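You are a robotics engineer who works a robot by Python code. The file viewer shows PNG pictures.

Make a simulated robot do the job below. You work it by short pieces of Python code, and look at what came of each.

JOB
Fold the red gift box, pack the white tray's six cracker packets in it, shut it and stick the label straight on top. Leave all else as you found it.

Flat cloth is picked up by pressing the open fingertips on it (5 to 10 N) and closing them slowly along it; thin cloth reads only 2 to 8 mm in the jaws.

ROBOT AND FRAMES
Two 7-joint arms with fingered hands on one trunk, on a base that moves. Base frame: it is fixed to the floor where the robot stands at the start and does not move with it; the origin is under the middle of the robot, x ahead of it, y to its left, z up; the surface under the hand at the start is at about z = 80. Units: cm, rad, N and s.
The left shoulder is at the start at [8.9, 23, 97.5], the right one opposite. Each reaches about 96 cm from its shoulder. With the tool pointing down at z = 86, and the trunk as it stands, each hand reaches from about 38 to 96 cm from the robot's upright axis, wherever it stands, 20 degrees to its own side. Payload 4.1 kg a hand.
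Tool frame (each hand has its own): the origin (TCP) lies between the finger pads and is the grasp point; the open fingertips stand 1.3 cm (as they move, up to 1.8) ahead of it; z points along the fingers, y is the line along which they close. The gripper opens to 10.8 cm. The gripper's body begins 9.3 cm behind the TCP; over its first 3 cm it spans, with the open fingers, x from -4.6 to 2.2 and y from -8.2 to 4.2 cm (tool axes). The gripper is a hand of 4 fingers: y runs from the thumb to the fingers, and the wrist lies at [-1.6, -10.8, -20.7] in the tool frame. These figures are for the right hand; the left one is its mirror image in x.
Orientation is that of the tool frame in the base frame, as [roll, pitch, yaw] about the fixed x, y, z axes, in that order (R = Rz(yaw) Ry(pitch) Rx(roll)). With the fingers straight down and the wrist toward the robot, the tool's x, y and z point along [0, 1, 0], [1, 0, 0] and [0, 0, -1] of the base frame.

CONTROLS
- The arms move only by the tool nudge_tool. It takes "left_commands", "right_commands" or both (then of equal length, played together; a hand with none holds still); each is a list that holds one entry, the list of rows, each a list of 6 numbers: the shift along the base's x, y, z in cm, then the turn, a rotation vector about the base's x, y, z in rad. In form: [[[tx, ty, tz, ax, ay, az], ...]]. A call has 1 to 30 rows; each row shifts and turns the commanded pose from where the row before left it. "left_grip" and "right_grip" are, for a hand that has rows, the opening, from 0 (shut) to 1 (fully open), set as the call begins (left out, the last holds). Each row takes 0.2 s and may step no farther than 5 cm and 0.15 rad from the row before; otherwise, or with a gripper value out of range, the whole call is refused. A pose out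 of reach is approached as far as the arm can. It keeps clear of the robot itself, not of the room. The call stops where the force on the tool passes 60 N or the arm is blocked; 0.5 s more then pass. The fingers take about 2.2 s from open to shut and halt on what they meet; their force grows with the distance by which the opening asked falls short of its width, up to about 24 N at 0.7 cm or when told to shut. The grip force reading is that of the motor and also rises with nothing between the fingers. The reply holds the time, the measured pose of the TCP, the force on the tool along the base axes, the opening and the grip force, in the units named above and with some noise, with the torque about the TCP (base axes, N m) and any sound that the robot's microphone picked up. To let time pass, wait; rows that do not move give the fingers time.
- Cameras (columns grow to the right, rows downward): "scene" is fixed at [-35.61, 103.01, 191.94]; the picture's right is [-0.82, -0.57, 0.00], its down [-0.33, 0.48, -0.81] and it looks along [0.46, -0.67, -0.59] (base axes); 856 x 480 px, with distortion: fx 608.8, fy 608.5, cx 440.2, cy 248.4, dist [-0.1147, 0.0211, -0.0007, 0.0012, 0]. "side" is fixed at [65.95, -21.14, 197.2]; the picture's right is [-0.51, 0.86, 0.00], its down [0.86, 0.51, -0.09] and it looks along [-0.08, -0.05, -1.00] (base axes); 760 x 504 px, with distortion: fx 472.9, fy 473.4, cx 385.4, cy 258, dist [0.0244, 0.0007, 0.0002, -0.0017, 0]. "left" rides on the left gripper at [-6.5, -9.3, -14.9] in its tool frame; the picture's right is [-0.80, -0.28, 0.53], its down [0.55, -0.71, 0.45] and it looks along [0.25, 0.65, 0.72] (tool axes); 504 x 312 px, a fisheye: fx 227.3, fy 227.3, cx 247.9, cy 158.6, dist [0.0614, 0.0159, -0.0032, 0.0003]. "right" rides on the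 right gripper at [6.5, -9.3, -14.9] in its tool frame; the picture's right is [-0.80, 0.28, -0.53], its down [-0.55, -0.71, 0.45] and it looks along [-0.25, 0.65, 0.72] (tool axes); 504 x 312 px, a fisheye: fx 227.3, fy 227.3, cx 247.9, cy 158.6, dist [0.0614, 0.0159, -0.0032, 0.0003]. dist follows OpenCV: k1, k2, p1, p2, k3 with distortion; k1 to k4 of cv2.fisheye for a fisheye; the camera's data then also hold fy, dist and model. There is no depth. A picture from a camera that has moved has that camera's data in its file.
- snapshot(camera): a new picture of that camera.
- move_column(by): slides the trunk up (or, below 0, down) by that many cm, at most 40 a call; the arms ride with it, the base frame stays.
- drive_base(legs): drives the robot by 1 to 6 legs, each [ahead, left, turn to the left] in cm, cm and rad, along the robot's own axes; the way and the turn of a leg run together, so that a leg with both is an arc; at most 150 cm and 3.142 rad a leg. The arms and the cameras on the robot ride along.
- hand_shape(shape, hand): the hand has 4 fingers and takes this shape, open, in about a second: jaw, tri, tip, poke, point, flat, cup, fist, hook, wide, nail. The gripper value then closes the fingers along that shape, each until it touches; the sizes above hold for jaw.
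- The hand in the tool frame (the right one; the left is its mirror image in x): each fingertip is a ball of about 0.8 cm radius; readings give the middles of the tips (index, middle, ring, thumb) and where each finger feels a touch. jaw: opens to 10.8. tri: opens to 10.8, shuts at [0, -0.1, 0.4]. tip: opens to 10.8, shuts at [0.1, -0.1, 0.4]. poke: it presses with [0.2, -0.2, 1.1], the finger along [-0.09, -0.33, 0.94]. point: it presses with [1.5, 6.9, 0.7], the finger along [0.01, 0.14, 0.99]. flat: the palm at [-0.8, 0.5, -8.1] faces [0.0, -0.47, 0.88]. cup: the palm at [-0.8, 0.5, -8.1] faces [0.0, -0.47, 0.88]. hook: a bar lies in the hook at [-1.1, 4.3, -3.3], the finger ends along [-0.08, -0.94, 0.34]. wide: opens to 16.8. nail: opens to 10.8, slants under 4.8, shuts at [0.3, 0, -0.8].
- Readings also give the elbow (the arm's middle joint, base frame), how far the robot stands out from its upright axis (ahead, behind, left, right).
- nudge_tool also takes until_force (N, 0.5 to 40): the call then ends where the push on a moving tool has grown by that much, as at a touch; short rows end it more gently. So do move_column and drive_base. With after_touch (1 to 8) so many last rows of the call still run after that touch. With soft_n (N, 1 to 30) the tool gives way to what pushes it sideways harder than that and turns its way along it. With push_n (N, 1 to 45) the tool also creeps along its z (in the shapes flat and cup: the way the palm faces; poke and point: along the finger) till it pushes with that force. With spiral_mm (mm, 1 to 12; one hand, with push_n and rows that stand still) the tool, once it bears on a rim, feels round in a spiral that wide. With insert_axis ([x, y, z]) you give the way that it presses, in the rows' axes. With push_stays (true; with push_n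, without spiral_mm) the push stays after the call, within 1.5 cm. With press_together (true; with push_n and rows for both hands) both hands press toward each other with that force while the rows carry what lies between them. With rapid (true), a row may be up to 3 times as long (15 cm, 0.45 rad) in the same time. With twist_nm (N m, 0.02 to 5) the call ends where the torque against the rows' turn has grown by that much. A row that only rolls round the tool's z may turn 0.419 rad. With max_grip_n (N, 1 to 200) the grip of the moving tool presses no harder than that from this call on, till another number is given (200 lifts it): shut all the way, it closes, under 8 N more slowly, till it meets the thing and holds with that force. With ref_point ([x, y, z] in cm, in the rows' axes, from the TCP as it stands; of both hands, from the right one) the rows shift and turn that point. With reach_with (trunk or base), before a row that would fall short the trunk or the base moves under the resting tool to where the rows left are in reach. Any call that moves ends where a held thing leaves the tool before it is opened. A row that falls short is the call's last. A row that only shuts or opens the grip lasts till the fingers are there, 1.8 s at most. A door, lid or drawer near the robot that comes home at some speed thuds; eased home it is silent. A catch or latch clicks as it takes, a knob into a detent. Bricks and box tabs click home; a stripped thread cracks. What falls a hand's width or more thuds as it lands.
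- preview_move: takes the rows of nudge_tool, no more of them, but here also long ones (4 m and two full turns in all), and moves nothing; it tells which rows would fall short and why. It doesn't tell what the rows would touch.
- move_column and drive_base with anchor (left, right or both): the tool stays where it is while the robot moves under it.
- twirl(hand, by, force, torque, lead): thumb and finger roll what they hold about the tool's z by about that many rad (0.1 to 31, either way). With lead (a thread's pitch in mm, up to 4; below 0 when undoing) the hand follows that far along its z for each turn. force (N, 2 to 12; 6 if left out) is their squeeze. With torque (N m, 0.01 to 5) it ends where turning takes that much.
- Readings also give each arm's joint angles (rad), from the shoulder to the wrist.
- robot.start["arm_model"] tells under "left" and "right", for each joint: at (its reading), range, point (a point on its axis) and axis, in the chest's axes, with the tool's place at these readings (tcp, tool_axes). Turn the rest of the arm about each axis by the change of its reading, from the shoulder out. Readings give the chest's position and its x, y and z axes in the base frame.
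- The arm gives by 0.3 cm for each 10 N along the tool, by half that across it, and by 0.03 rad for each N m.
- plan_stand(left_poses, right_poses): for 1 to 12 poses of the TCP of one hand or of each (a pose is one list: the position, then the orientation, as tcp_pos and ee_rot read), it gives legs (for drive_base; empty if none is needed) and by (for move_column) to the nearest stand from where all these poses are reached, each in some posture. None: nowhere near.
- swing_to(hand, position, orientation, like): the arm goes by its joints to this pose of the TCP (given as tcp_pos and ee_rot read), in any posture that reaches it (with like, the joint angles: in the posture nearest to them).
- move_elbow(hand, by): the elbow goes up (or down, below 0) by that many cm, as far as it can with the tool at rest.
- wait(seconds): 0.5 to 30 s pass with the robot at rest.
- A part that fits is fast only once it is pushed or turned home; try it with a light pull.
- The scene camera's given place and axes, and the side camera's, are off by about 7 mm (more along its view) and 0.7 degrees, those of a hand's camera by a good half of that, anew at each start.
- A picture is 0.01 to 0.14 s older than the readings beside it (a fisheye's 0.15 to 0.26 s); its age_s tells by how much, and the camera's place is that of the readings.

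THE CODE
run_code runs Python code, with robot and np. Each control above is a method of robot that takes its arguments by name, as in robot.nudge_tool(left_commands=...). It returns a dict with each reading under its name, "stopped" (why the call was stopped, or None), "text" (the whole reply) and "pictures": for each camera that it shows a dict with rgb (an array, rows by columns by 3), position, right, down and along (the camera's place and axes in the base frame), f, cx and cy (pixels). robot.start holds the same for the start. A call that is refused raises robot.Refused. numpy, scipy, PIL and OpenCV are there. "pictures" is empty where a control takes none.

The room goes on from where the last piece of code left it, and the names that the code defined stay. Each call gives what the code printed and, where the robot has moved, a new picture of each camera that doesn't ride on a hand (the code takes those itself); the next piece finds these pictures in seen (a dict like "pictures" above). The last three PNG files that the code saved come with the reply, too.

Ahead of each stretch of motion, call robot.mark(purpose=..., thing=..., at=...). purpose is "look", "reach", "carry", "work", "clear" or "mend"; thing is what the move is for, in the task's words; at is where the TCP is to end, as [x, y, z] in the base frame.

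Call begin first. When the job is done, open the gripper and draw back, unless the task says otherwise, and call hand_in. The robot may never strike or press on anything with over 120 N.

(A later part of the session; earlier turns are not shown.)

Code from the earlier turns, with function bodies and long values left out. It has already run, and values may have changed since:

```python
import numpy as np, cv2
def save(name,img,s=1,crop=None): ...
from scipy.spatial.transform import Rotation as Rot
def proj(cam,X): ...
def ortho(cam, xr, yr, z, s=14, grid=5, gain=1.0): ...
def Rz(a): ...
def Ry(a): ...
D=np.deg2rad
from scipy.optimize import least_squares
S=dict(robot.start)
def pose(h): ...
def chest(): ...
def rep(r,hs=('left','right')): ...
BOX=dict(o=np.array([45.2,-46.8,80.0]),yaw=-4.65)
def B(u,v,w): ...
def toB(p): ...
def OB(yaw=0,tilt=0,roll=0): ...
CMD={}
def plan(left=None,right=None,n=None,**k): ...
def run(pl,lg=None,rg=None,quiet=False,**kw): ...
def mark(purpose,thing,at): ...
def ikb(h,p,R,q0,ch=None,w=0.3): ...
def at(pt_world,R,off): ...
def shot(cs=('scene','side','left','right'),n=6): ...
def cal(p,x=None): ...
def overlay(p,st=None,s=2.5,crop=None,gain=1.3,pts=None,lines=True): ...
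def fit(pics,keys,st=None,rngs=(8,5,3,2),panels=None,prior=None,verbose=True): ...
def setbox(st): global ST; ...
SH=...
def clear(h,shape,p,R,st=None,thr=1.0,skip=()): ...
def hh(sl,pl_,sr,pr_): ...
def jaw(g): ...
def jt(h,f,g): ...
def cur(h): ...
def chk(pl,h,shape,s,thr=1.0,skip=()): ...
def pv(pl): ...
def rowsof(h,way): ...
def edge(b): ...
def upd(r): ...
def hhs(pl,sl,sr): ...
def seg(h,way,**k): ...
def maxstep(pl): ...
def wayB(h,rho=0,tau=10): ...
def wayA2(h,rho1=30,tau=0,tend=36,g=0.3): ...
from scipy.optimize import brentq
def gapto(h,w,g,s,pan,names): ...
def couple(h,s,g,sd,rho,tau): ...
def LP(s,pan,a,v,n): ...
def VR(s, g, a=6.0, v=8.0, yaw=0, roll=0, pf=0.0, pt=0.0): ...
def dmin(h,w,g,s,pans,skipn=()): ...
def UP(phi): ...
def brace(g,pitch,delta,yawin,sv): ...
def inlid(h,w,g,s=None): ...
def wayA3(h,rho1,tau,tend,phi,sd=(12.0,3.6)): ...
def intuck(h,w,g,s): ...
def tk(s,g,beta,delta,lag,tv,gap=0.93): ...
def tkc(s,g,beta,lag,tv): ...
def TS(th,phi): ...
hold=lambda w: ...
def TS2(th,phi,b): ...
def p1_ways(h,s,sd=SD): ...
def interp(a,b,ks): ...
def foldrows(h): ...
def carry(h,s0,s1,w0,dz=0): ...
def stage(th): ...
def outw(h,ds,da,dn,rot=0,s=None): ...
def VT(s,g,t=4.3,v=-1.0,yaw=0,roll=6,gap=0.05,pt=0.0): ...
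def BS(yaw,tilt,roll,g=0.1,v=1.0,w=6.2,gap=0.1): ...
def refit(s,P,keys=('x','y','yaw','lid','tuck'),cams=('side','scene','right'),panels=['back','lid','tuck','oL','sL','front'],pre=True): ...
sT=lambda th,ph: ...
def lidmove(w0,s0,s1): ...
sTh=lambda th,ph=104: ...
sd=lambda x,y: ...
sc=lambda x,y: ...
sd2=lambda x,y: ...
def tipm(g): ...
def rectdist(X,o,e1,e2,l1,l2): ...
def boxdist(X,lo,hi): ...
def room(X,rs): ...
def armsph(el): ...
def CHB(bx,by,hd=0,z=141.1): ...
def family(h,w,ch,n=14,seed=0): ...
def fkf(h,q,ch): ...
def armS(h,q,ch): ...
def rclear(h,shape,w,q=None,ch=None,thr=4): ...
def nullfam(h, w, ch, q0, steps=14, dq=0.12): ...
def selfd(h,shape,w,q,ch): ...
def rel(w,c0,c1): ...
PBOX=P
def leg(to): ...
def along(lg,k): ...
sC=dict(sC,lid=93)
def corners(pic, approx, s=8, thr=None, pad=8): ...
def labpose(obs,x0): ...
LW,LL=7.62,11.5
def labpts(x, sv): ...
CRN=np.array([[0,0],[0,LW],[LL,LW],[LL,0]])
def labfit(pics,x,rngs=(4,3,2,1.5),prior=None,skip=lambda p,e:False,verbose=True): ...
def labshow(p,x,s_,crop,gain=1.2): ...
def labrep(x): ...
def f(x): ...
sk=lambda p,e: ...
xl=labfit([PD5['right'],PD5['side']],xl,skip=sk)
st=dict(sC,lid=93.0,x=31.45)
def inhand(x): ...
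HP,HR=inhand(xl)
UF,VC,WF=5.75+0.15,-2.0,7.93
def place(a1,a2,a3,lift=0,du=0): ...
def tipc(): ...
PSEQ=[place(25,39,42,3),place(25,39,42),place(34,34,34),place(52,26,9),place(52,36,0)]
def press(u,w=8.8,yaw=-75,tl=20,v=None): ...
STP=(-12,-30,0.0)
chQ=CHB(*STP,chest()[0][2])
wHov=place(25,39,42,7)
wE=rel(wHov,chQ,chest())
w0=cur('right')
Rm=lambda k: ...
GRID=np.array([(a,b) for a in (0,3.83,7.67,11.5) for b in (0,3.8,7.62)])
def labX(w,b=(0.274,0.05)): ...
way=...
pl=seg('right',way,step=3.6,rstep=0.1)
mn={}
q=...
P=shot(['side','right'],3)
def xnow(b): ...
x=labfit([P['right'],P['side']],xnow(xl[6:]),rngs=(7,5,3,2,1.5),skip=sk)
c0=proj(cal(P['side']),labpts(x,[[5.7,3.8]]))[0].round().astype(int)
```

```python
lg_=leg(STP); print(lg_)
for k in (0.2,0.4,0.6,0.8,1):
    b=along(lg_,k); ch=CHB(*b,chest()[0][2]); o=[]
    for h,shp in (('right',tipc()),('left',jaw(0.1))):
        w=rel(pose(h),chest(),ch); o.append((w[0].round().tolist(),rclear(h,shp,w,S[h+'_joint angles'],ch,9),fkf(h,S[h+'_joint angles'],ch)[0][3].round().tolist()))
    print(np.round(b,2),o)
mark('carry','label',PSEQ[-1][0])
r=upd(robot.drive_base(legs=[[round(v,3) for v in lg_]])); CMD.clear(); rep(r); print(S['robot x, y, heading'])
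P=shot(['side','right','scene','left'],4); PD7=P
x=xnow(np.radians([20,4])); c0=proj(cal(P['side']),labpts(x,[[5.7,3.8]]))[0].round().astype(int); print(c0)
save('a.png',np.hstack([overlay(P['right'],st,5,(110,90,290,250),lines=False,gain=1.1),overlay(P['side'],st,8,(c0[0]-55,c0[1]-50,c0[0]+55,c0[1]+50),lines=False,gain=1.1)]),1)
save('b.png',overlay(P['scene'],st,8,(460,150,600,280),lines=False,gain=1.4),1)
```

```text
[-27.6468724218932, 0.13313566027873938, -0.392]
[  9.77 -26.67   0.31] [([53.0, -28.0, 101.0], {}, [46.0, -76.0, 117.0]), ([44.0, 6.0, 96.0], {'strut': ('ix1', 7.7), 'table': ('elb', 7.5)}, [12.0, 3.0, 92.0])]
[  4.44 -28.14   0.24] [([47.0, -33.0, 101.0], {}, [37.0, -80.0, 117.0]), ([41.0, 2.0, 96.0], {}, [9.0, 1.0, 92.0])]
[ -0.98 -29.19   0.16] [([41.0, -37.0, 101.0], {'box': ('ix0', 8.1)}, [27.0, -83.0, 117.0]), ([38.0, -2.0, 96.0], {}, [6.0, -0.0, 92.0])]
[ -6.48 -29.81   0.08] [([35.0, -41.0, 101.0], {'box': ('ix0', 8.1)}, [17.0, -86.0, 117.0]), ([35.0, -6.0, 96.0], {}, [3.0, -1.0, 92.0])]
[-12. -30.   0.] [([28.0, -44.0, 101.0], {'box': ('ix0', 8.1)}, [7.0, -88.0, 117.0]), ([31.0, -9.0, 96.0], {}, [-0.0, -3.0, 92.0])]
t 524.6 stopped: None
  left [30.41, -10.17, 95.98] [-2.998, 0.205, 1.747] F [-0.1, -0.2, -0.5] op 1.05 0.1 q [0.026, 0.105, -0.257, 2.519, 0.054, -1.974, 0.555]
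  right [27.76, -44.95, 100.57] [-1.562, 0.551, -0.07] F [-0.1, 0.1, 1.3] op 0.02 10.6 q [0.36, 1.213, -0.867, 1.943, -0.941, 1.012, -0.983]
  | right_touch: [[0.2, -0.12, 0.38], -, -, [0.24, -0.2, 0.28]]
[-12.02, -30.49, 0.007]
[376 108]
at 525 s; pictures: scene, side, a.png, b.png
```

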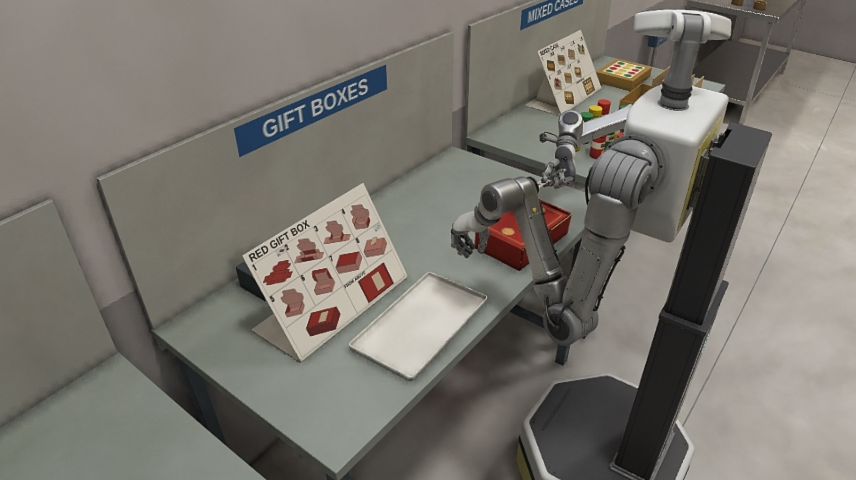

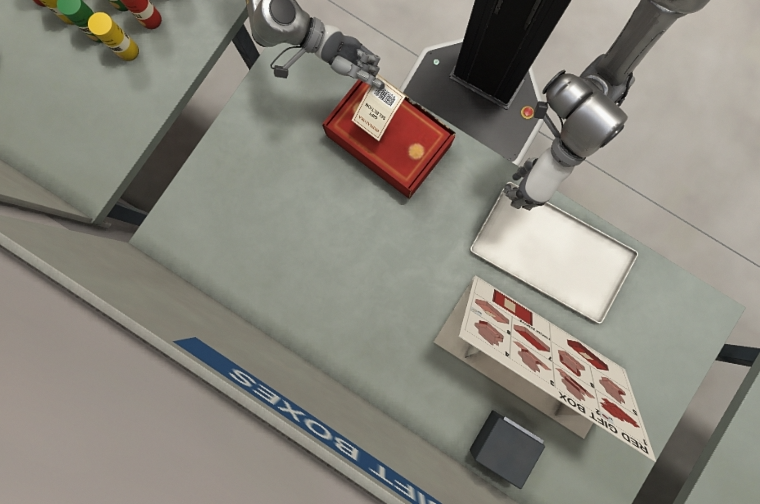

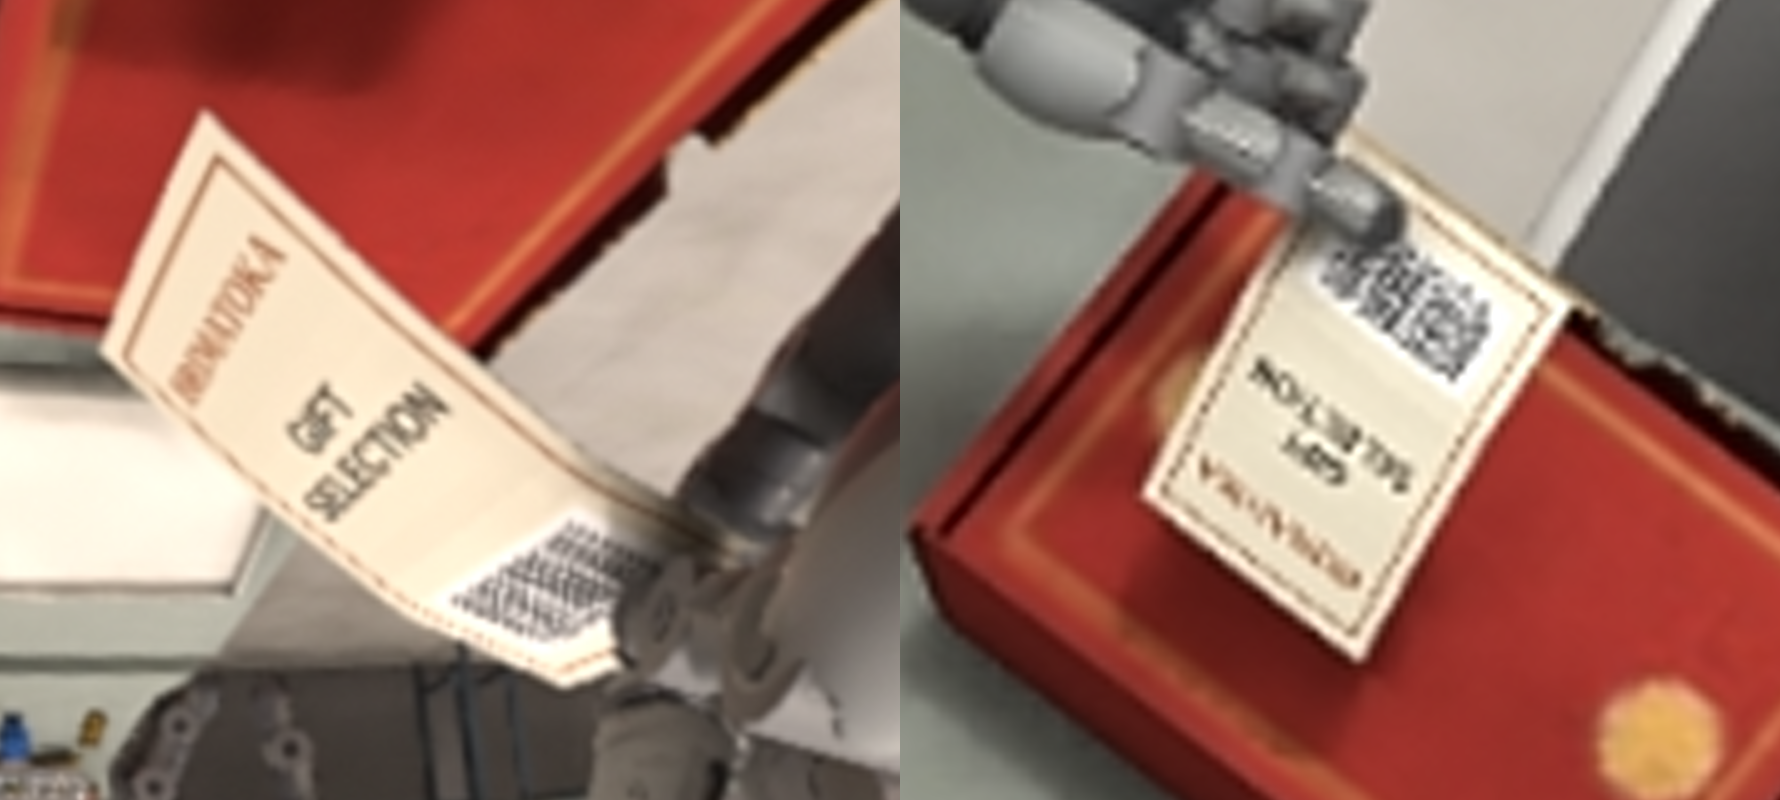

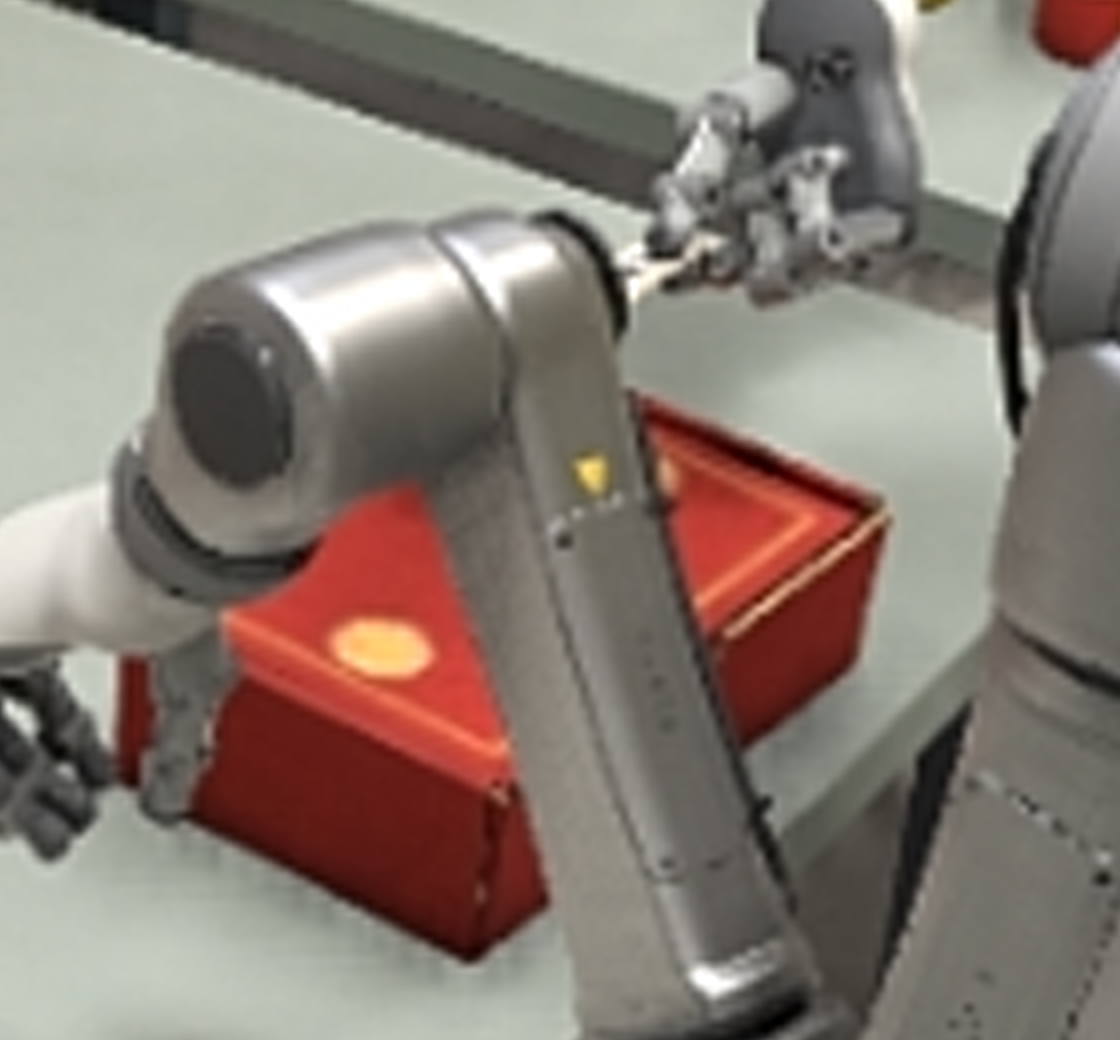

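```python
def labinit(ob,x0):
    def f(x):
        r=np.concatenate([(proj(cal(p),labpts(x,CRN))-uv).ravel() for p,uv in ob]); return np.r_[r[np.isfinite(r)],(x[6:]-x0[6:])*3]
    return least_squares(f,x0).x
nan=np.nan
ob=[(P['right'],np.array([[nan,nan],[565,688],[101,350],[207,110]])/5+[110,90]),(P['side'],(np.array([[1350,130],[1573,292],[1363,662],[1143,492]])-[900,0])/8+c0-[55,50])]
x=labinit(ob,xnow(np.radians([15,3]))); labrep(x)
x=labfit([P['right'],P['side']],x,rngs=(1.5,1.2,1.2),skip=sk); labrep(x); xl7=x
print(toB(labpts(x,CRN)).round(2).tolist())
sB=fit([PBOX['side'],PBOX['scene']],['x','y','yaw'],dict(st,x=31.34),rngs=(1.5,1.5),panels=['back','lid','oL','sL','sR','front'])
sBr=fit([P['right']],['x','y','yaw'],sB,rngs=(3,2,1.5),panels=['lid','sL','front'])
save('a.png',np.hstack([labshow(P['right'],x,5,(110,90,290,250)),labshow(P['side'],x,8,(c0[0]-55,c0[1]-50,c0[0]+55,c0[1]+50))]),1)
save('b.png',overlay(P['right'],sB,3,gain=1.3),1)
save('c.png',ortho(cal(PBOX['side']),(19,44),(-58,-23),87.9,s=36,gain=1.4),1)
```

```text
corners [[26.61, -46.42, 101.28], [27.67, -38.88, 101.41], [37.01, -40.08, 94.84], [35.95, -47.62, 94.71]]
ypr [-7.4 30.   1.1] bends [ 7.5 -0.4] pinch in label [1.29 1.99 0.  ] in tool [-3.  -1.5  2.4]
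[38, 61] res 0.13
corners [[26.78, -46.5, 101.48], [27.74, -38.94, 101.45], [37.08, -40.14, 94.88], [36.13, -47.7, 94.91]]
ypr [-7.3 30.8 -0.2] bends [ 7.  -1.6] pinch in label [ 1.24  2.04 -0.2 ] in tool [-2.8 -0.8  1. ]
[[-3.89, -6.33, 21.48], [-3.91, 1.29, 21.45], [5.51, 1.28, 14.88], [5.53, -6.34, 14.91]]
[79, 130] {'x': np.float64(31.34), 'y': np.float64(-40.7), 'yaw': np.float64(-7.44)} res 0.22
[19] {'x': np.float64(31.44), 'y': np.float64(-41.19), 'yaw': np.float64(-7.58)} res 0.12
at 525 s; pictures: a.png, b.png, c.png
```

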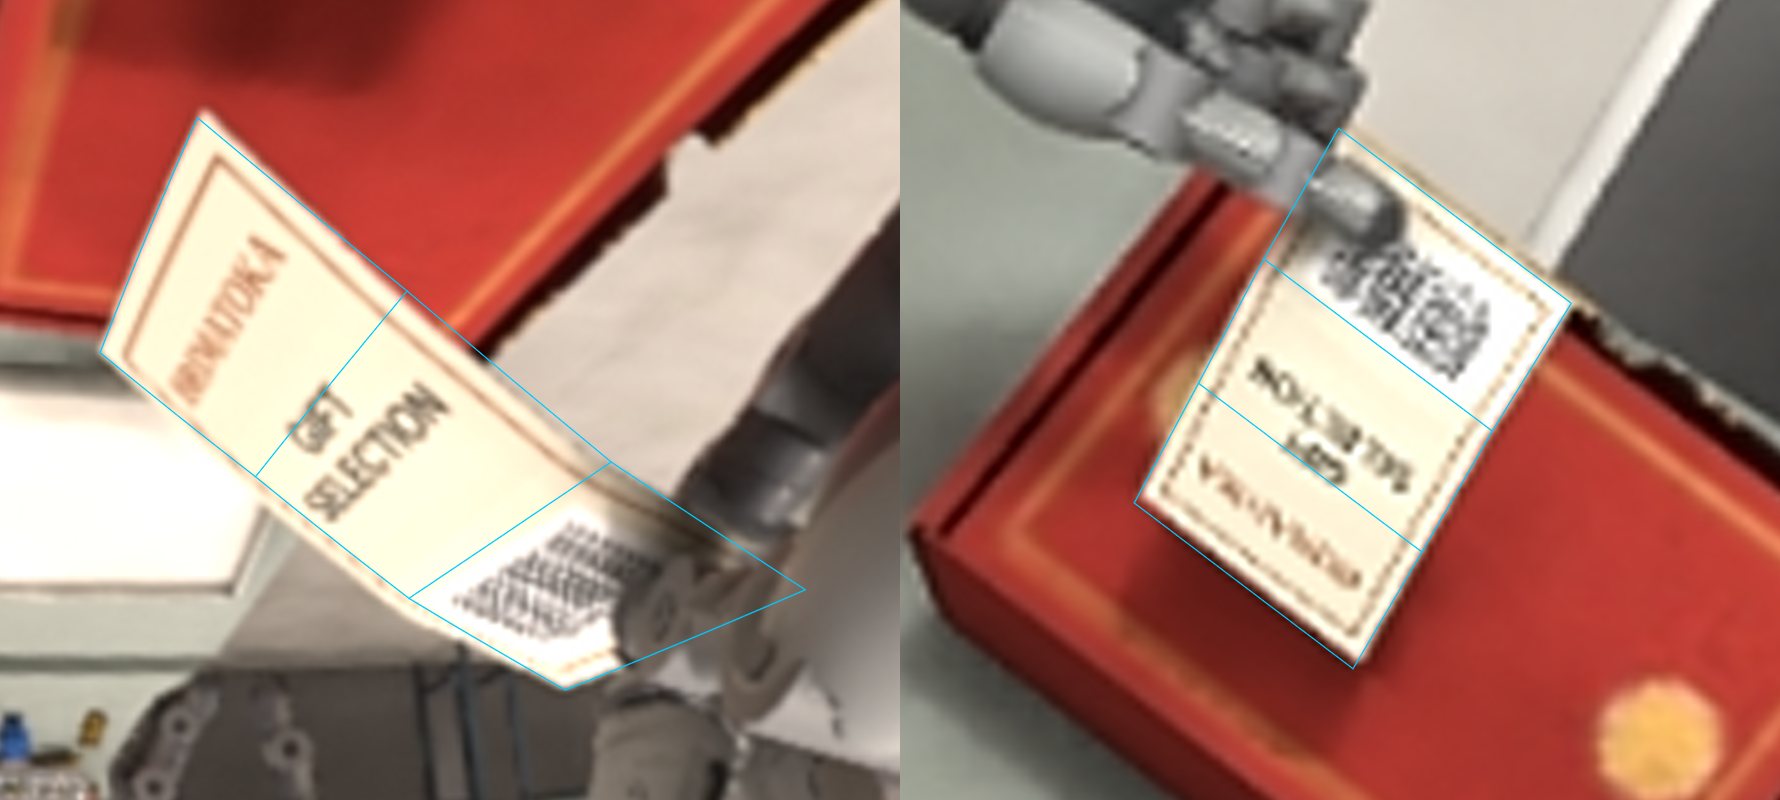

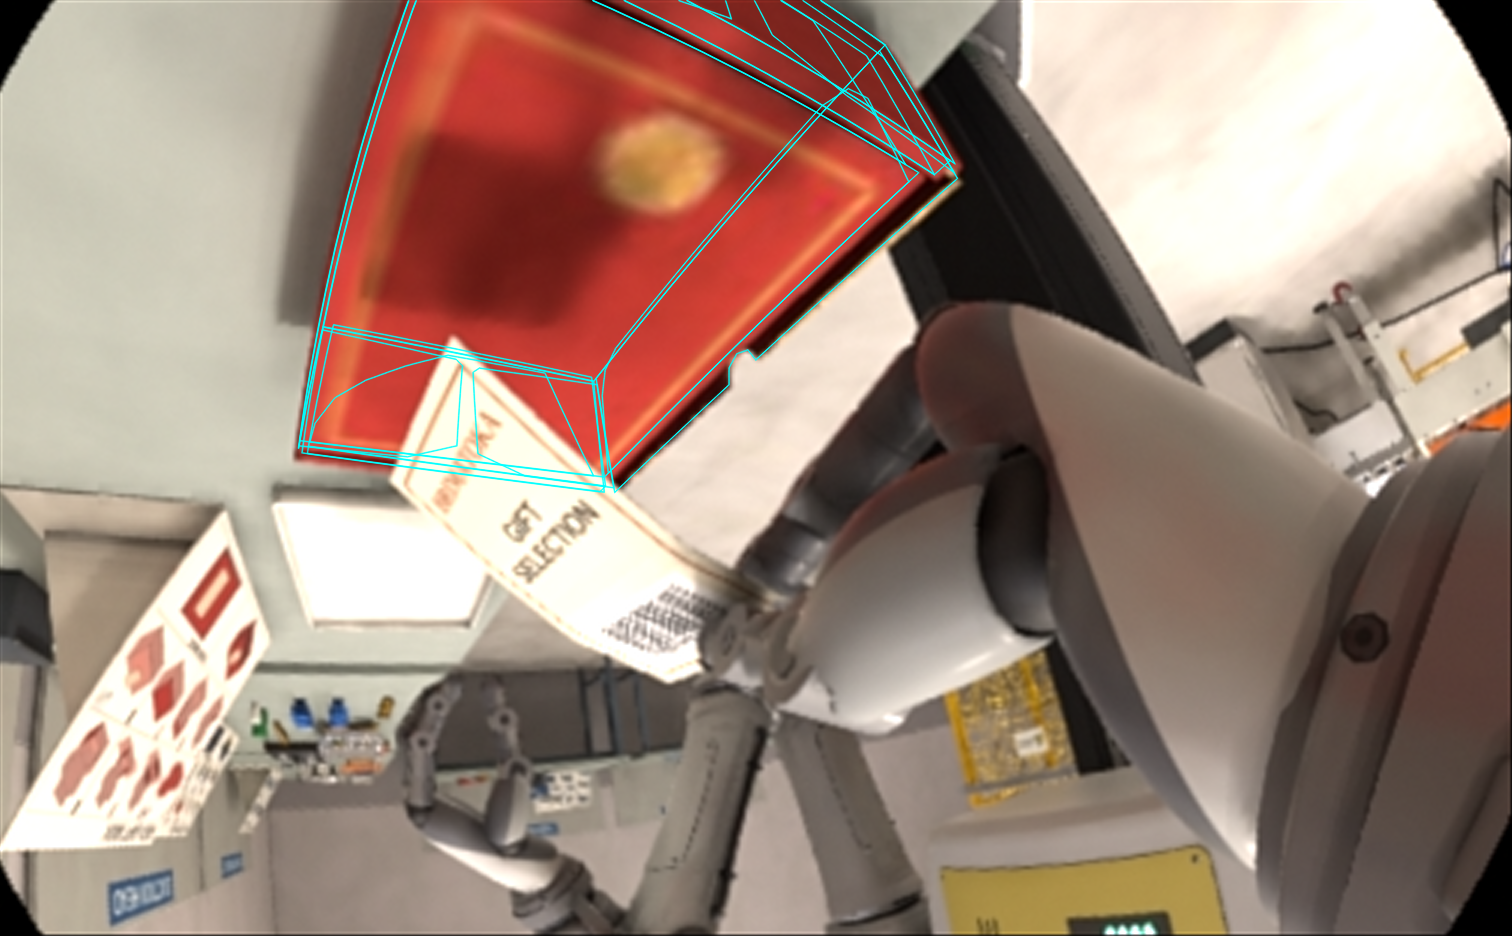

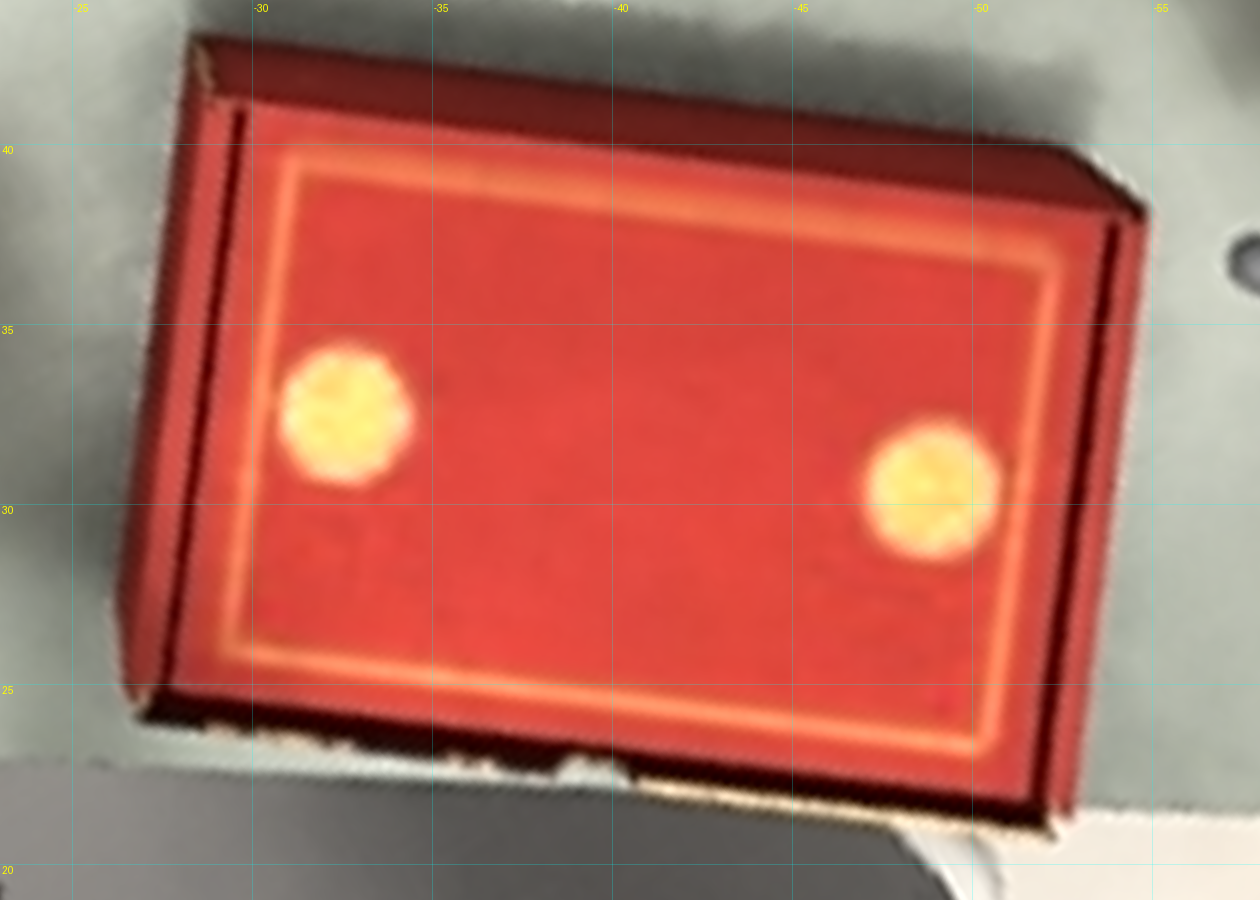

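```python
from scipy.optimize import fsolve
st=dict(st,x=31.43,y=-40.76,yaw=-7.3); setbox(st); UF=5.75
KL=6.5
def shape(a1,h):
    # elastic label with its far edge sliding freely on the lid; h = height of the pinch above the lid
    l=LL/3; A1=D(a1)
    def sol(R):
        f=lambda a:[KL*(a[0]-A1)-((1.5-R)*np.cos(a[0])+(0.5-R)*np.cos(a[1])),KL*(a[1]-a[0])-(0.5-R)*np.cos(a[1])]
        return fsolve(f,[A1,A1])
    H=lambda a:(l-1.24)*np.sin(A1)+l*np.sin(a).sum()
    if H(sol(0))<=h: a=sol(0); return a1,*np.degrees(a),h-H(a)
    R=brentq(lambda R:H(sol(R))-h,0,8); return a1,*np.degrees(sol(R)),0
print(np.round(shape(25,8.2),1),np.round(shape(25,6),1))
for a1,h in ((25,6.0),(31,5.6),(37,5.2),(43,4.85),(48,4.55),(52,4.35)):
    sh=shape(a1,h); w=place(*sh); print(np.round(sh,1),toB(w[0]).round(2),clear('right',tipc(),w[0],w[1],st,0.8))
wR1=place(*shape(25,7.9)); wL1=press(5.5,w=14.5,v=11)
pl=plan(left=[(B(3,19,17.5),interp(cur('left'),wL1,[0.6])[0][1]),wL1],right=[wR1],step=3.0,rstep=0.13); print(maxstep(pl),hhs(pl,jaw(0.1),tipc()))
chk(pl,'left',jaw(0.1),st,3); pv(pl)
```

```text
[25.  38.6 41.9  2.2] [25.  38.2 41.3  0. ]
[25.  38.2 41.3  0. ] [-2.87 -3.97 13.49] 
[31.  34.7 32.9  0. ] [-3.26 -3.97 13.13] 
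Traceback (most recent call last):
  File "code253", line 15, in <module>
    sh=shape(a1,h); w=place(*sh); print(np.round(sh,1),toB(w[0]).round(2),clear('right',tipc(),w[0],w[1],st,0.8))
  File "code253", line 12, in shape
    R=brentq(lambda R:H(sol(R))-h,0,8); return a1,*np.degrees(sol(R)),0
ValueError: f(a) and f(b) must have different signs
at 525 s; pictures: none, as the robot has not moved
```

```python
def shape(a1,h):
    l=LL/3; A1=D(a1)
    def sol(R):
        f=lambda a:[KL*(a[0]-A1)-((1.5-R)*np.cos(a[0])+(0.5-R)*np.cos(a[1])),KL*(a[1]-a[0])-(0.5-R)*np.cos(a[1])]
        return least_squares(f,[A1*0.7,A1*0.5]).x
    H=lambda a:(l-1.24)*np.sin(A1)+l*np.sin(a).sum()
    if H(sol(0))<=h: a=sol(0); return a1,*np.degrees(a),h-H(a)
    R=brentq(lambda R:H(sol(R))-h,0,3.5); return a1,*np.degrees(sol(R)),0
for a1,h in ((25,6.0),(31,5.6),(37,5.2),(43,4.85),(48,4.55),(52,4.35)):
    sh=shape(a1,h); w=place(*sh); print(np.round(sh,1),toB(w[0]).round(2),clear('right',tipc(),w[0],w[1],st,0.8))
wR1=place(*shape(25,7.9)); wL1=press(5.5,w=14.5,v=11)
pl=plan(left=[(B(3,19,17.5),interp(cur('left'),wL1,[0.6])[0][1]),wL1],right=[wR1],step=3.0,rstep=0.13); print(maxstep(pl),hhs(pl,jaw(0.1),tipc()))
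chk(pl,'left',jaw(0.1),st,3); pv(pl)
```

```text
[25.  38.2 41.3  0. ] [-2.87 -3.97 13.49] 
[31.  34.7 32.9  0. ] [-3.26 -3.97 13.13] 
[37.  31.7 25.1  0. ] [-3.52 -3.97 12.78] ix0-sR 0.6, ix0-iR 0.6, ix0-lid 0.8, ix0-dR 0.8
[43.  29.4 18.3  0. ] [-3.62 -3.97 12.48] ix0-sR 0.5, ix0-iR 0.5, ix0-lid 0.6, ix0-dR 0.7, palmT-sR 0.7, palmT-oR 0.7, palmT-iR 0.7
[48.  27.6 12.8  0. ] [-3.64 -3.97 12.22] ix0-sR 0.3, ix0-iR 0.3, ix0-lid 0.5, palmT-sR 0.5, ix0-dR 0.6, palmT-oR 0.6, palmT-iR 0.6, palmT-eFR 0.7, ix0-oR 0.8, ix0-eFR 0.8
[52.  26.5  9.   0. ] [-3.6  -3.97 12.06] ix0-sR 0.3, ix0-iR 0.3, palmT-sR 0.5, palmT-oR 0.5, palmT-iR 0.5, ix0-lid 0.5, ix0-dR 0.5, palmT-eFR 0.7, ix0-eFR 0.8, ix0-oR 0.8
{'left': (1.96, 0.124, 15), 'right': (0.4, 0.0, 15)} [29.8, 29.8, 29.7, 29.3, 27.8, 26.3, 24.8, 23.3, 21.8, 20.3, 18.7, 17.1, 15.6, 14.0, 12.8, 12.3]
15 rows: every row is in reach
left fingertips at the last pose, as now bent (base frame): [[38.0, -33.1, 95.1], [39.8, -32.9, 95.2], [41.6, -32.5, 95.5], [38.4, -30.4, 94.4]]
right fingertips at the last pose, as now bent (base frame): [[28.3, -43.9, 95.0], [27.1, -50.6, 95.9], [25.5, -51.4, 97.1], [28.7, -44.1, 95.9]]
at 525 s; pictures: scene, side
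```

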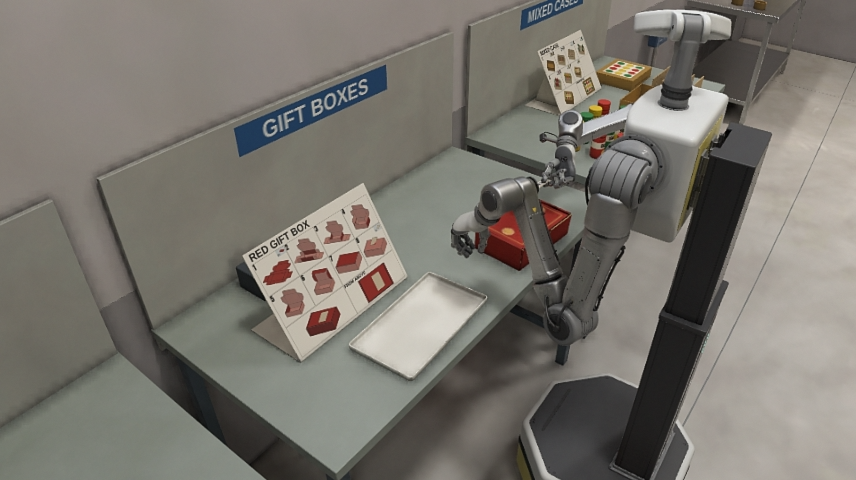

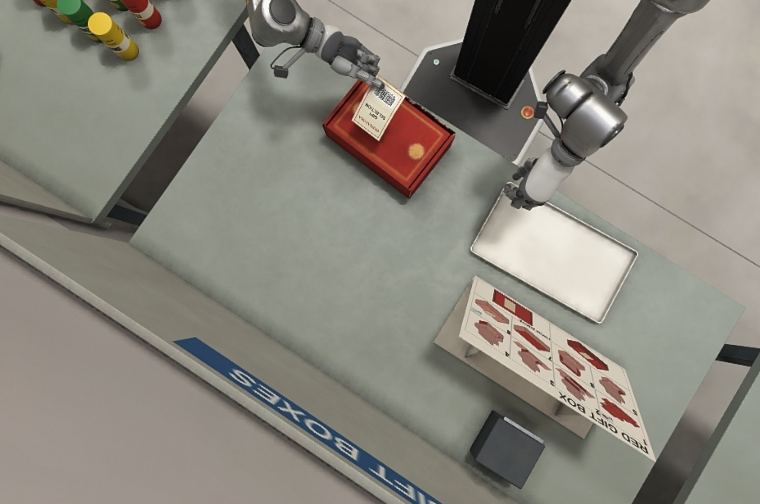

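```python
mark('carry','label',wR1[0])
r=run(pl); print((pose('right')[0]-wR1[0]).round(2))
P=shot(['side','right','left'],4); PD8=P
x=labfit([P['right'],P['side']],xnow(np.radians([13.6,3.3])),rngs=(2.5,1.5,1.2),skip=sk); labrep(x); print(toB(labpts(x,CRN)).round(2).tolist())
c0=proj(cal(P['side']),labpts(x,[[5.7,3.8]]))[0].round().astype(int)
save('a.png',np.hstack([labshow(P['right'],x,5,(110,90,290,250)),labshow(P['side'],x,8,(c0[0]-55,c0[1]-50,c0[0]+55,c0[1]+50))]),1)
save('b.png',labshow(P['left'],x,3,(0,0,504,312)),1)
```

```text
t 528.7 stopped: None
  left [38.56, -31.73, 95.08] [2.788, 0.001, 0.14] F [-0.6, 0.4, -0.2] op 1.05 0.1 q [0.363, 0.349, -0.497, 2.105, 1.079, -1.286, -0.482]
  right [28.28, -44.44, 95.39] [-1.562, 0.551, -0.07] F [-0.6, -0.3, 0.9] op 0.02 10.7 q [0.337, 1.126, -0.911, 1.838, -0.984, 1.009, -1.054]
  | right_touch: [[0.01, -0.17, 0.46], -, -, [0.21, -0.16, 0.3]] | left joints allow a turn about the tool's z of: [4.712, -1.222] | right joints allow a turn about the tool's z of: [6.283, -1.92]
[ 0.16 -0.1   0.  ]
[53, 61] res 0.2
corners [[27.27, -45.8, 96.05], [28.34, -38.26, 96.13], [37.53, -39.49, 89.49], [36.46, -47.04, 89.41]]
ypr [-7.8 25.7  0.7] bends [13.8  2.1] pinch in label [ 1.14  1.85 -0.  ] in tool [-3.4 -5.8  2.2]
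[[-3.49, -5.53, 16.05], [-3.38, 2.09, 16.13], [5.89, 2.03, 9.49], [5.79, -5.59, 9.41]]
at 529 s; pictures: scene, side, a.png, b.png
```

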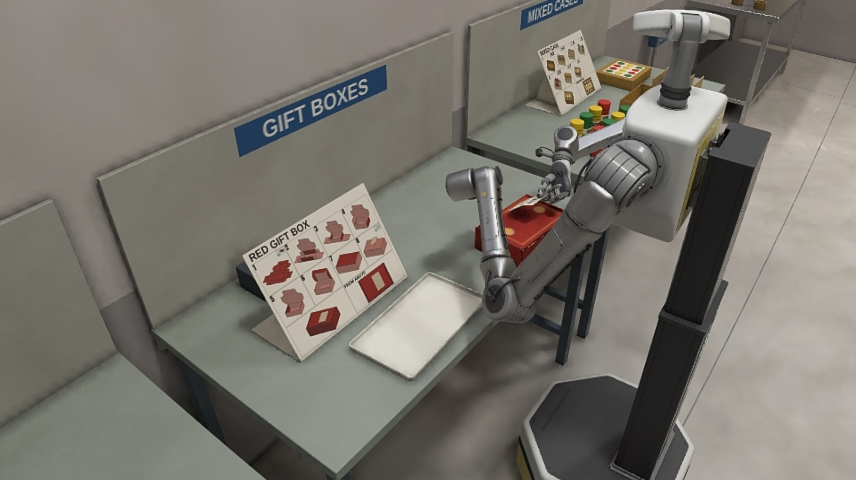

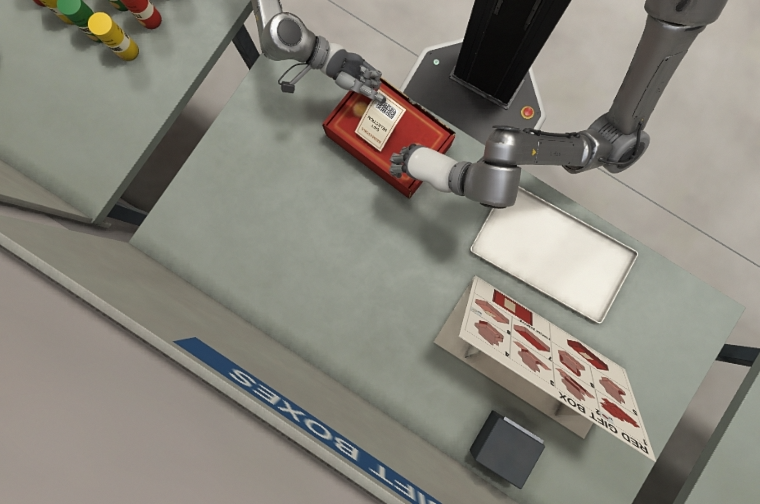

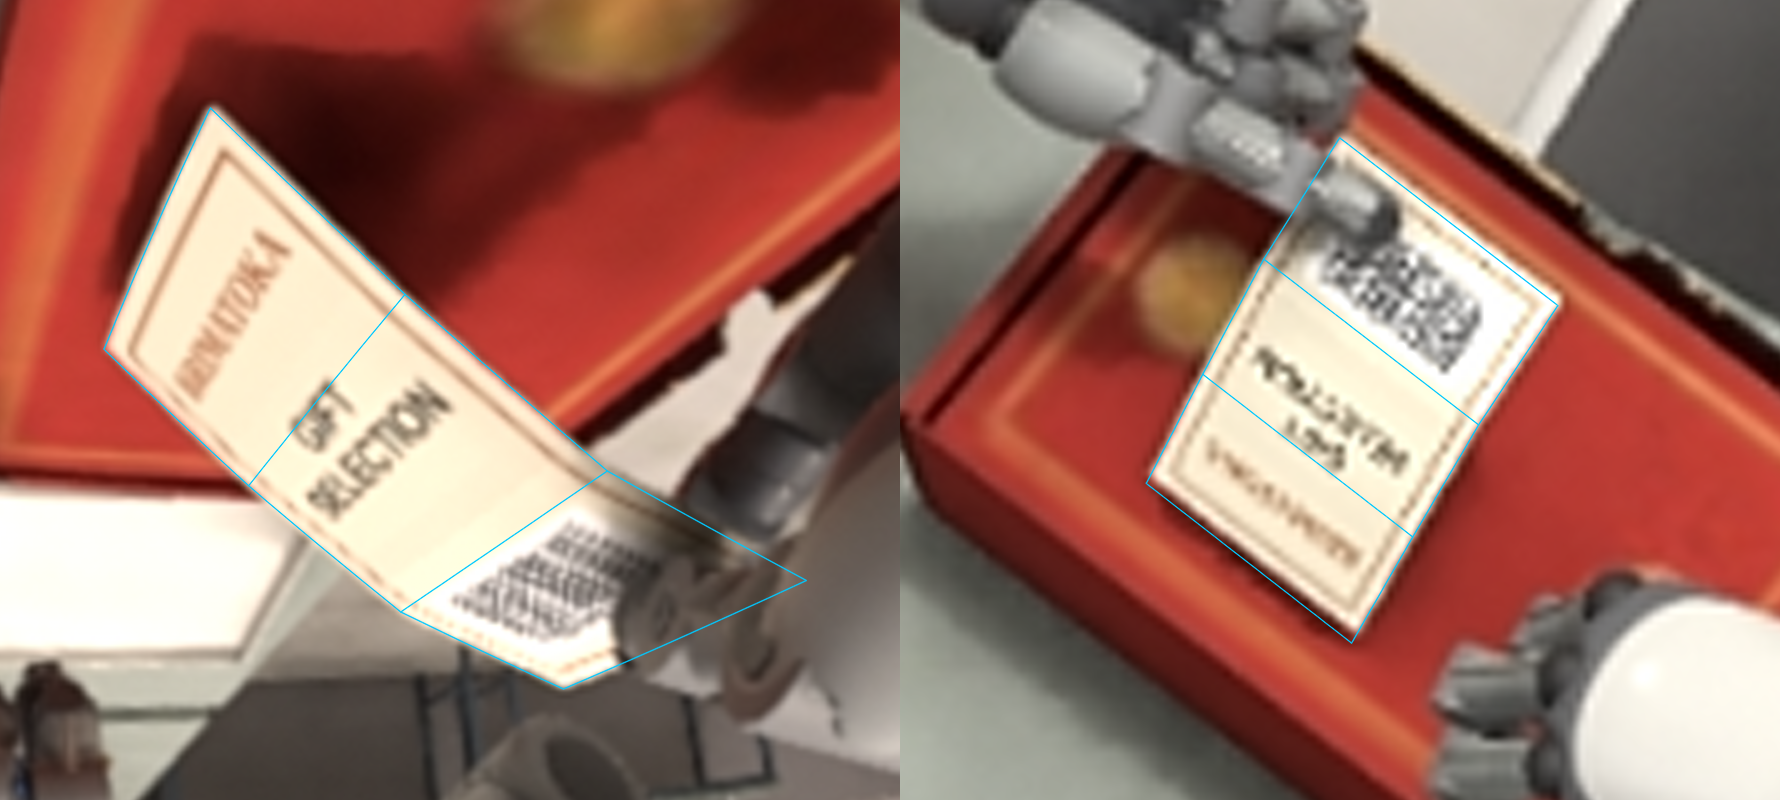

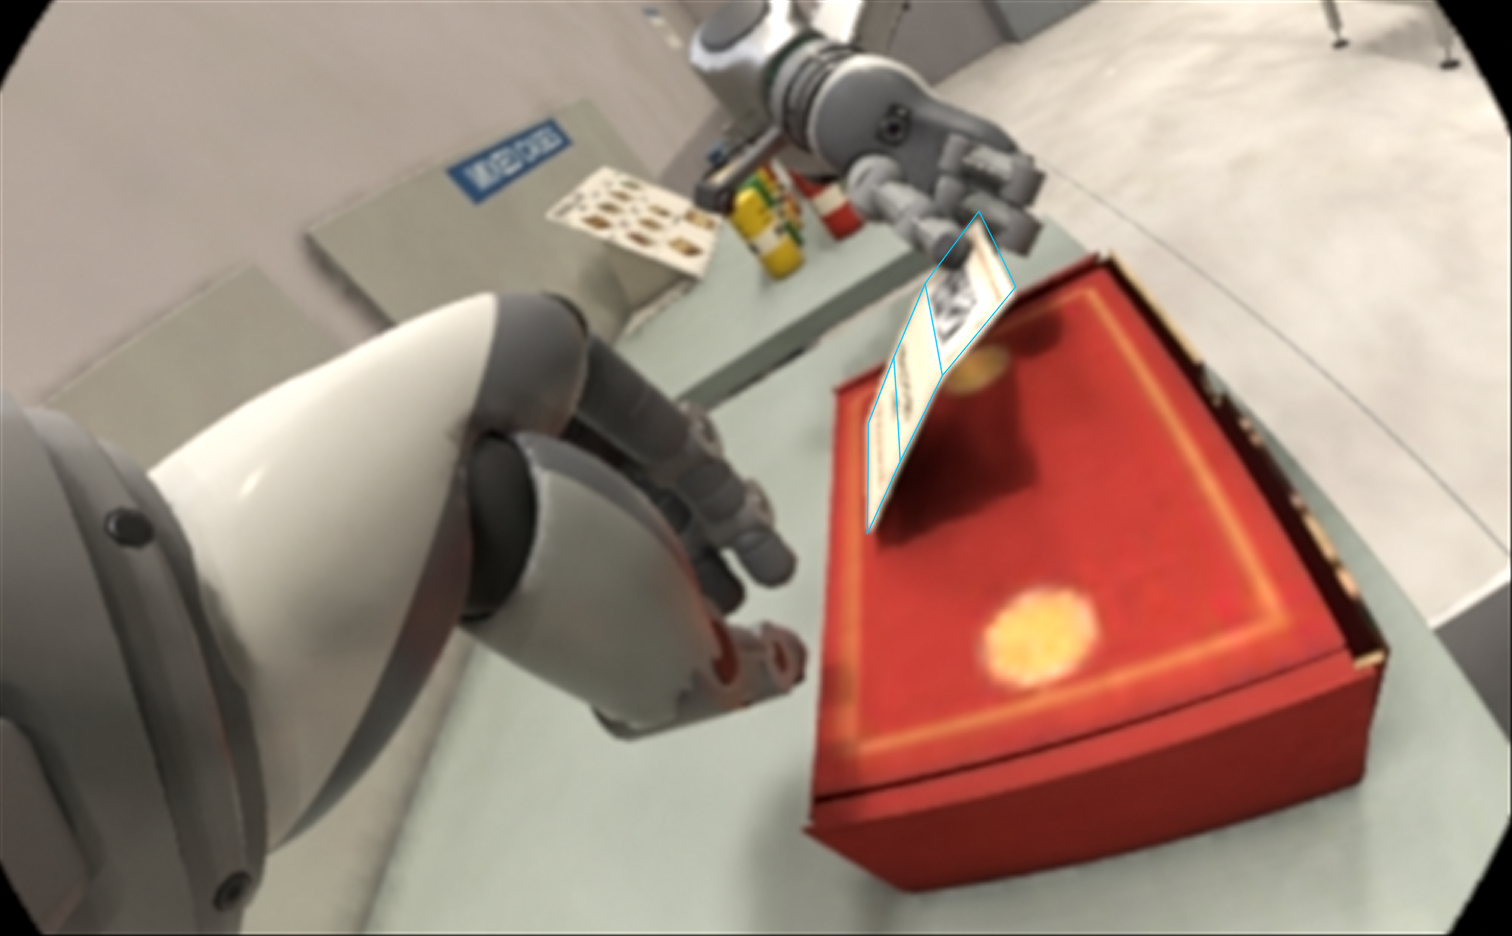

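```python
x=labfit([P['right'],P['side'],P['left']],x,rngs=(1.5,1.2),skip=sk); labrep(x); print(toB(labpts(x,CRN)).round(2).tolist())
HP,HR=inhand(x)
seq=[(25,7.2),(25,6.6),(25,6.2),(27,5.9),(31,5.6),(35,5.35),(39,5.12),(43,4.9),(47,4.7),(50,4.58),(52,4.5)]
WR=[place(*shape(*a)) for a in seq]
pl=rowsof('right',WR); print(maxstep(pl),(WR[0][0]-cur('right')[0]).round(2),np.round(shape(*seq[-1]),1),clear('right',tipc(),*WR[-1],st,0.8))
if pv(pl):
    mark('carry','label',WR[-1][0])
    r=run(pl,until_force=4); print((pose('right')[0]-WR[-1][0]).round(2))
    P=shot(['side','right','left'],3); PD9=P
    sh=np.radians(shape(*seq[-1])[:3])
    x=xnow(np.diff(sh))
    save('a.png',np.hstack([labshow(P['right'],x,4,(90,70,315,270)),labshow(P['side'],x,8,(c0[0]-55,c0[1]-50,c0[0]+55,c0[1]+50))]),1)
    save('b.png',labshow(P['left'],x,6,(230,40,420,220)),1)
```

```text
[55, 59, 60] res 0.25
corners [[27.36, -45.77, 96.18], [28.43, -38.23, 96.16], [37.56, -39.54, 89.4], [36.49, -47.08, 89.42]]
ypr [-8.2 27.1 -0.2] bends [12.9  1.6] pinch in label [ 1.11  1.82 -0.11] in tool [-3.7 -4.4  1.5]
[[-3.4, -5.49, 16.18], [-3.29, 2.13, 16.16], [5.92, 1.99, 9.4], [5.82, -5.63, 9.42]]
{'right': (0.63, 0.07, 11)} [-0.05 -0.39 -0.49] [52.  27.4 10.4  0. ] ix0-sR 0.4, ix0-iR 0.4, ix0-oR 0.7, palmT-oR 0.7, palmT-sR 0.7, ix0-lid 0.7, ix0-dR 0.7, ix0-eFR 0.7
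11 rows: every row is in reach
right fingertips at the last pose, as now bent (base frame): [[27.5, -44.2, 92.0], [26.8, -50.9, 92.9], [25.9, -51.7, 94.7], [28.3, -44.4, 92.7]]
t 531.5 stopped: None
  right [27.63, -44.63, 92.29] [-1.497, 0.984, -0.01] F [0.2, -0.3, -0.3] op 0.02 10.5 q [0.37, 1.019, -1.002, 1.627, -0.792, 1.255, -0.939]
  | right_touch: [[0.08, -0.1, 0.42], -, -, [0.21, -0.28, 0.32]] | right joints allow a turn about the tool's z of: [6.283, -2.269]
[ 0.19  0.02 -0.1 ]
at 532 s; pictures: scene, side, a.png, b.png
```

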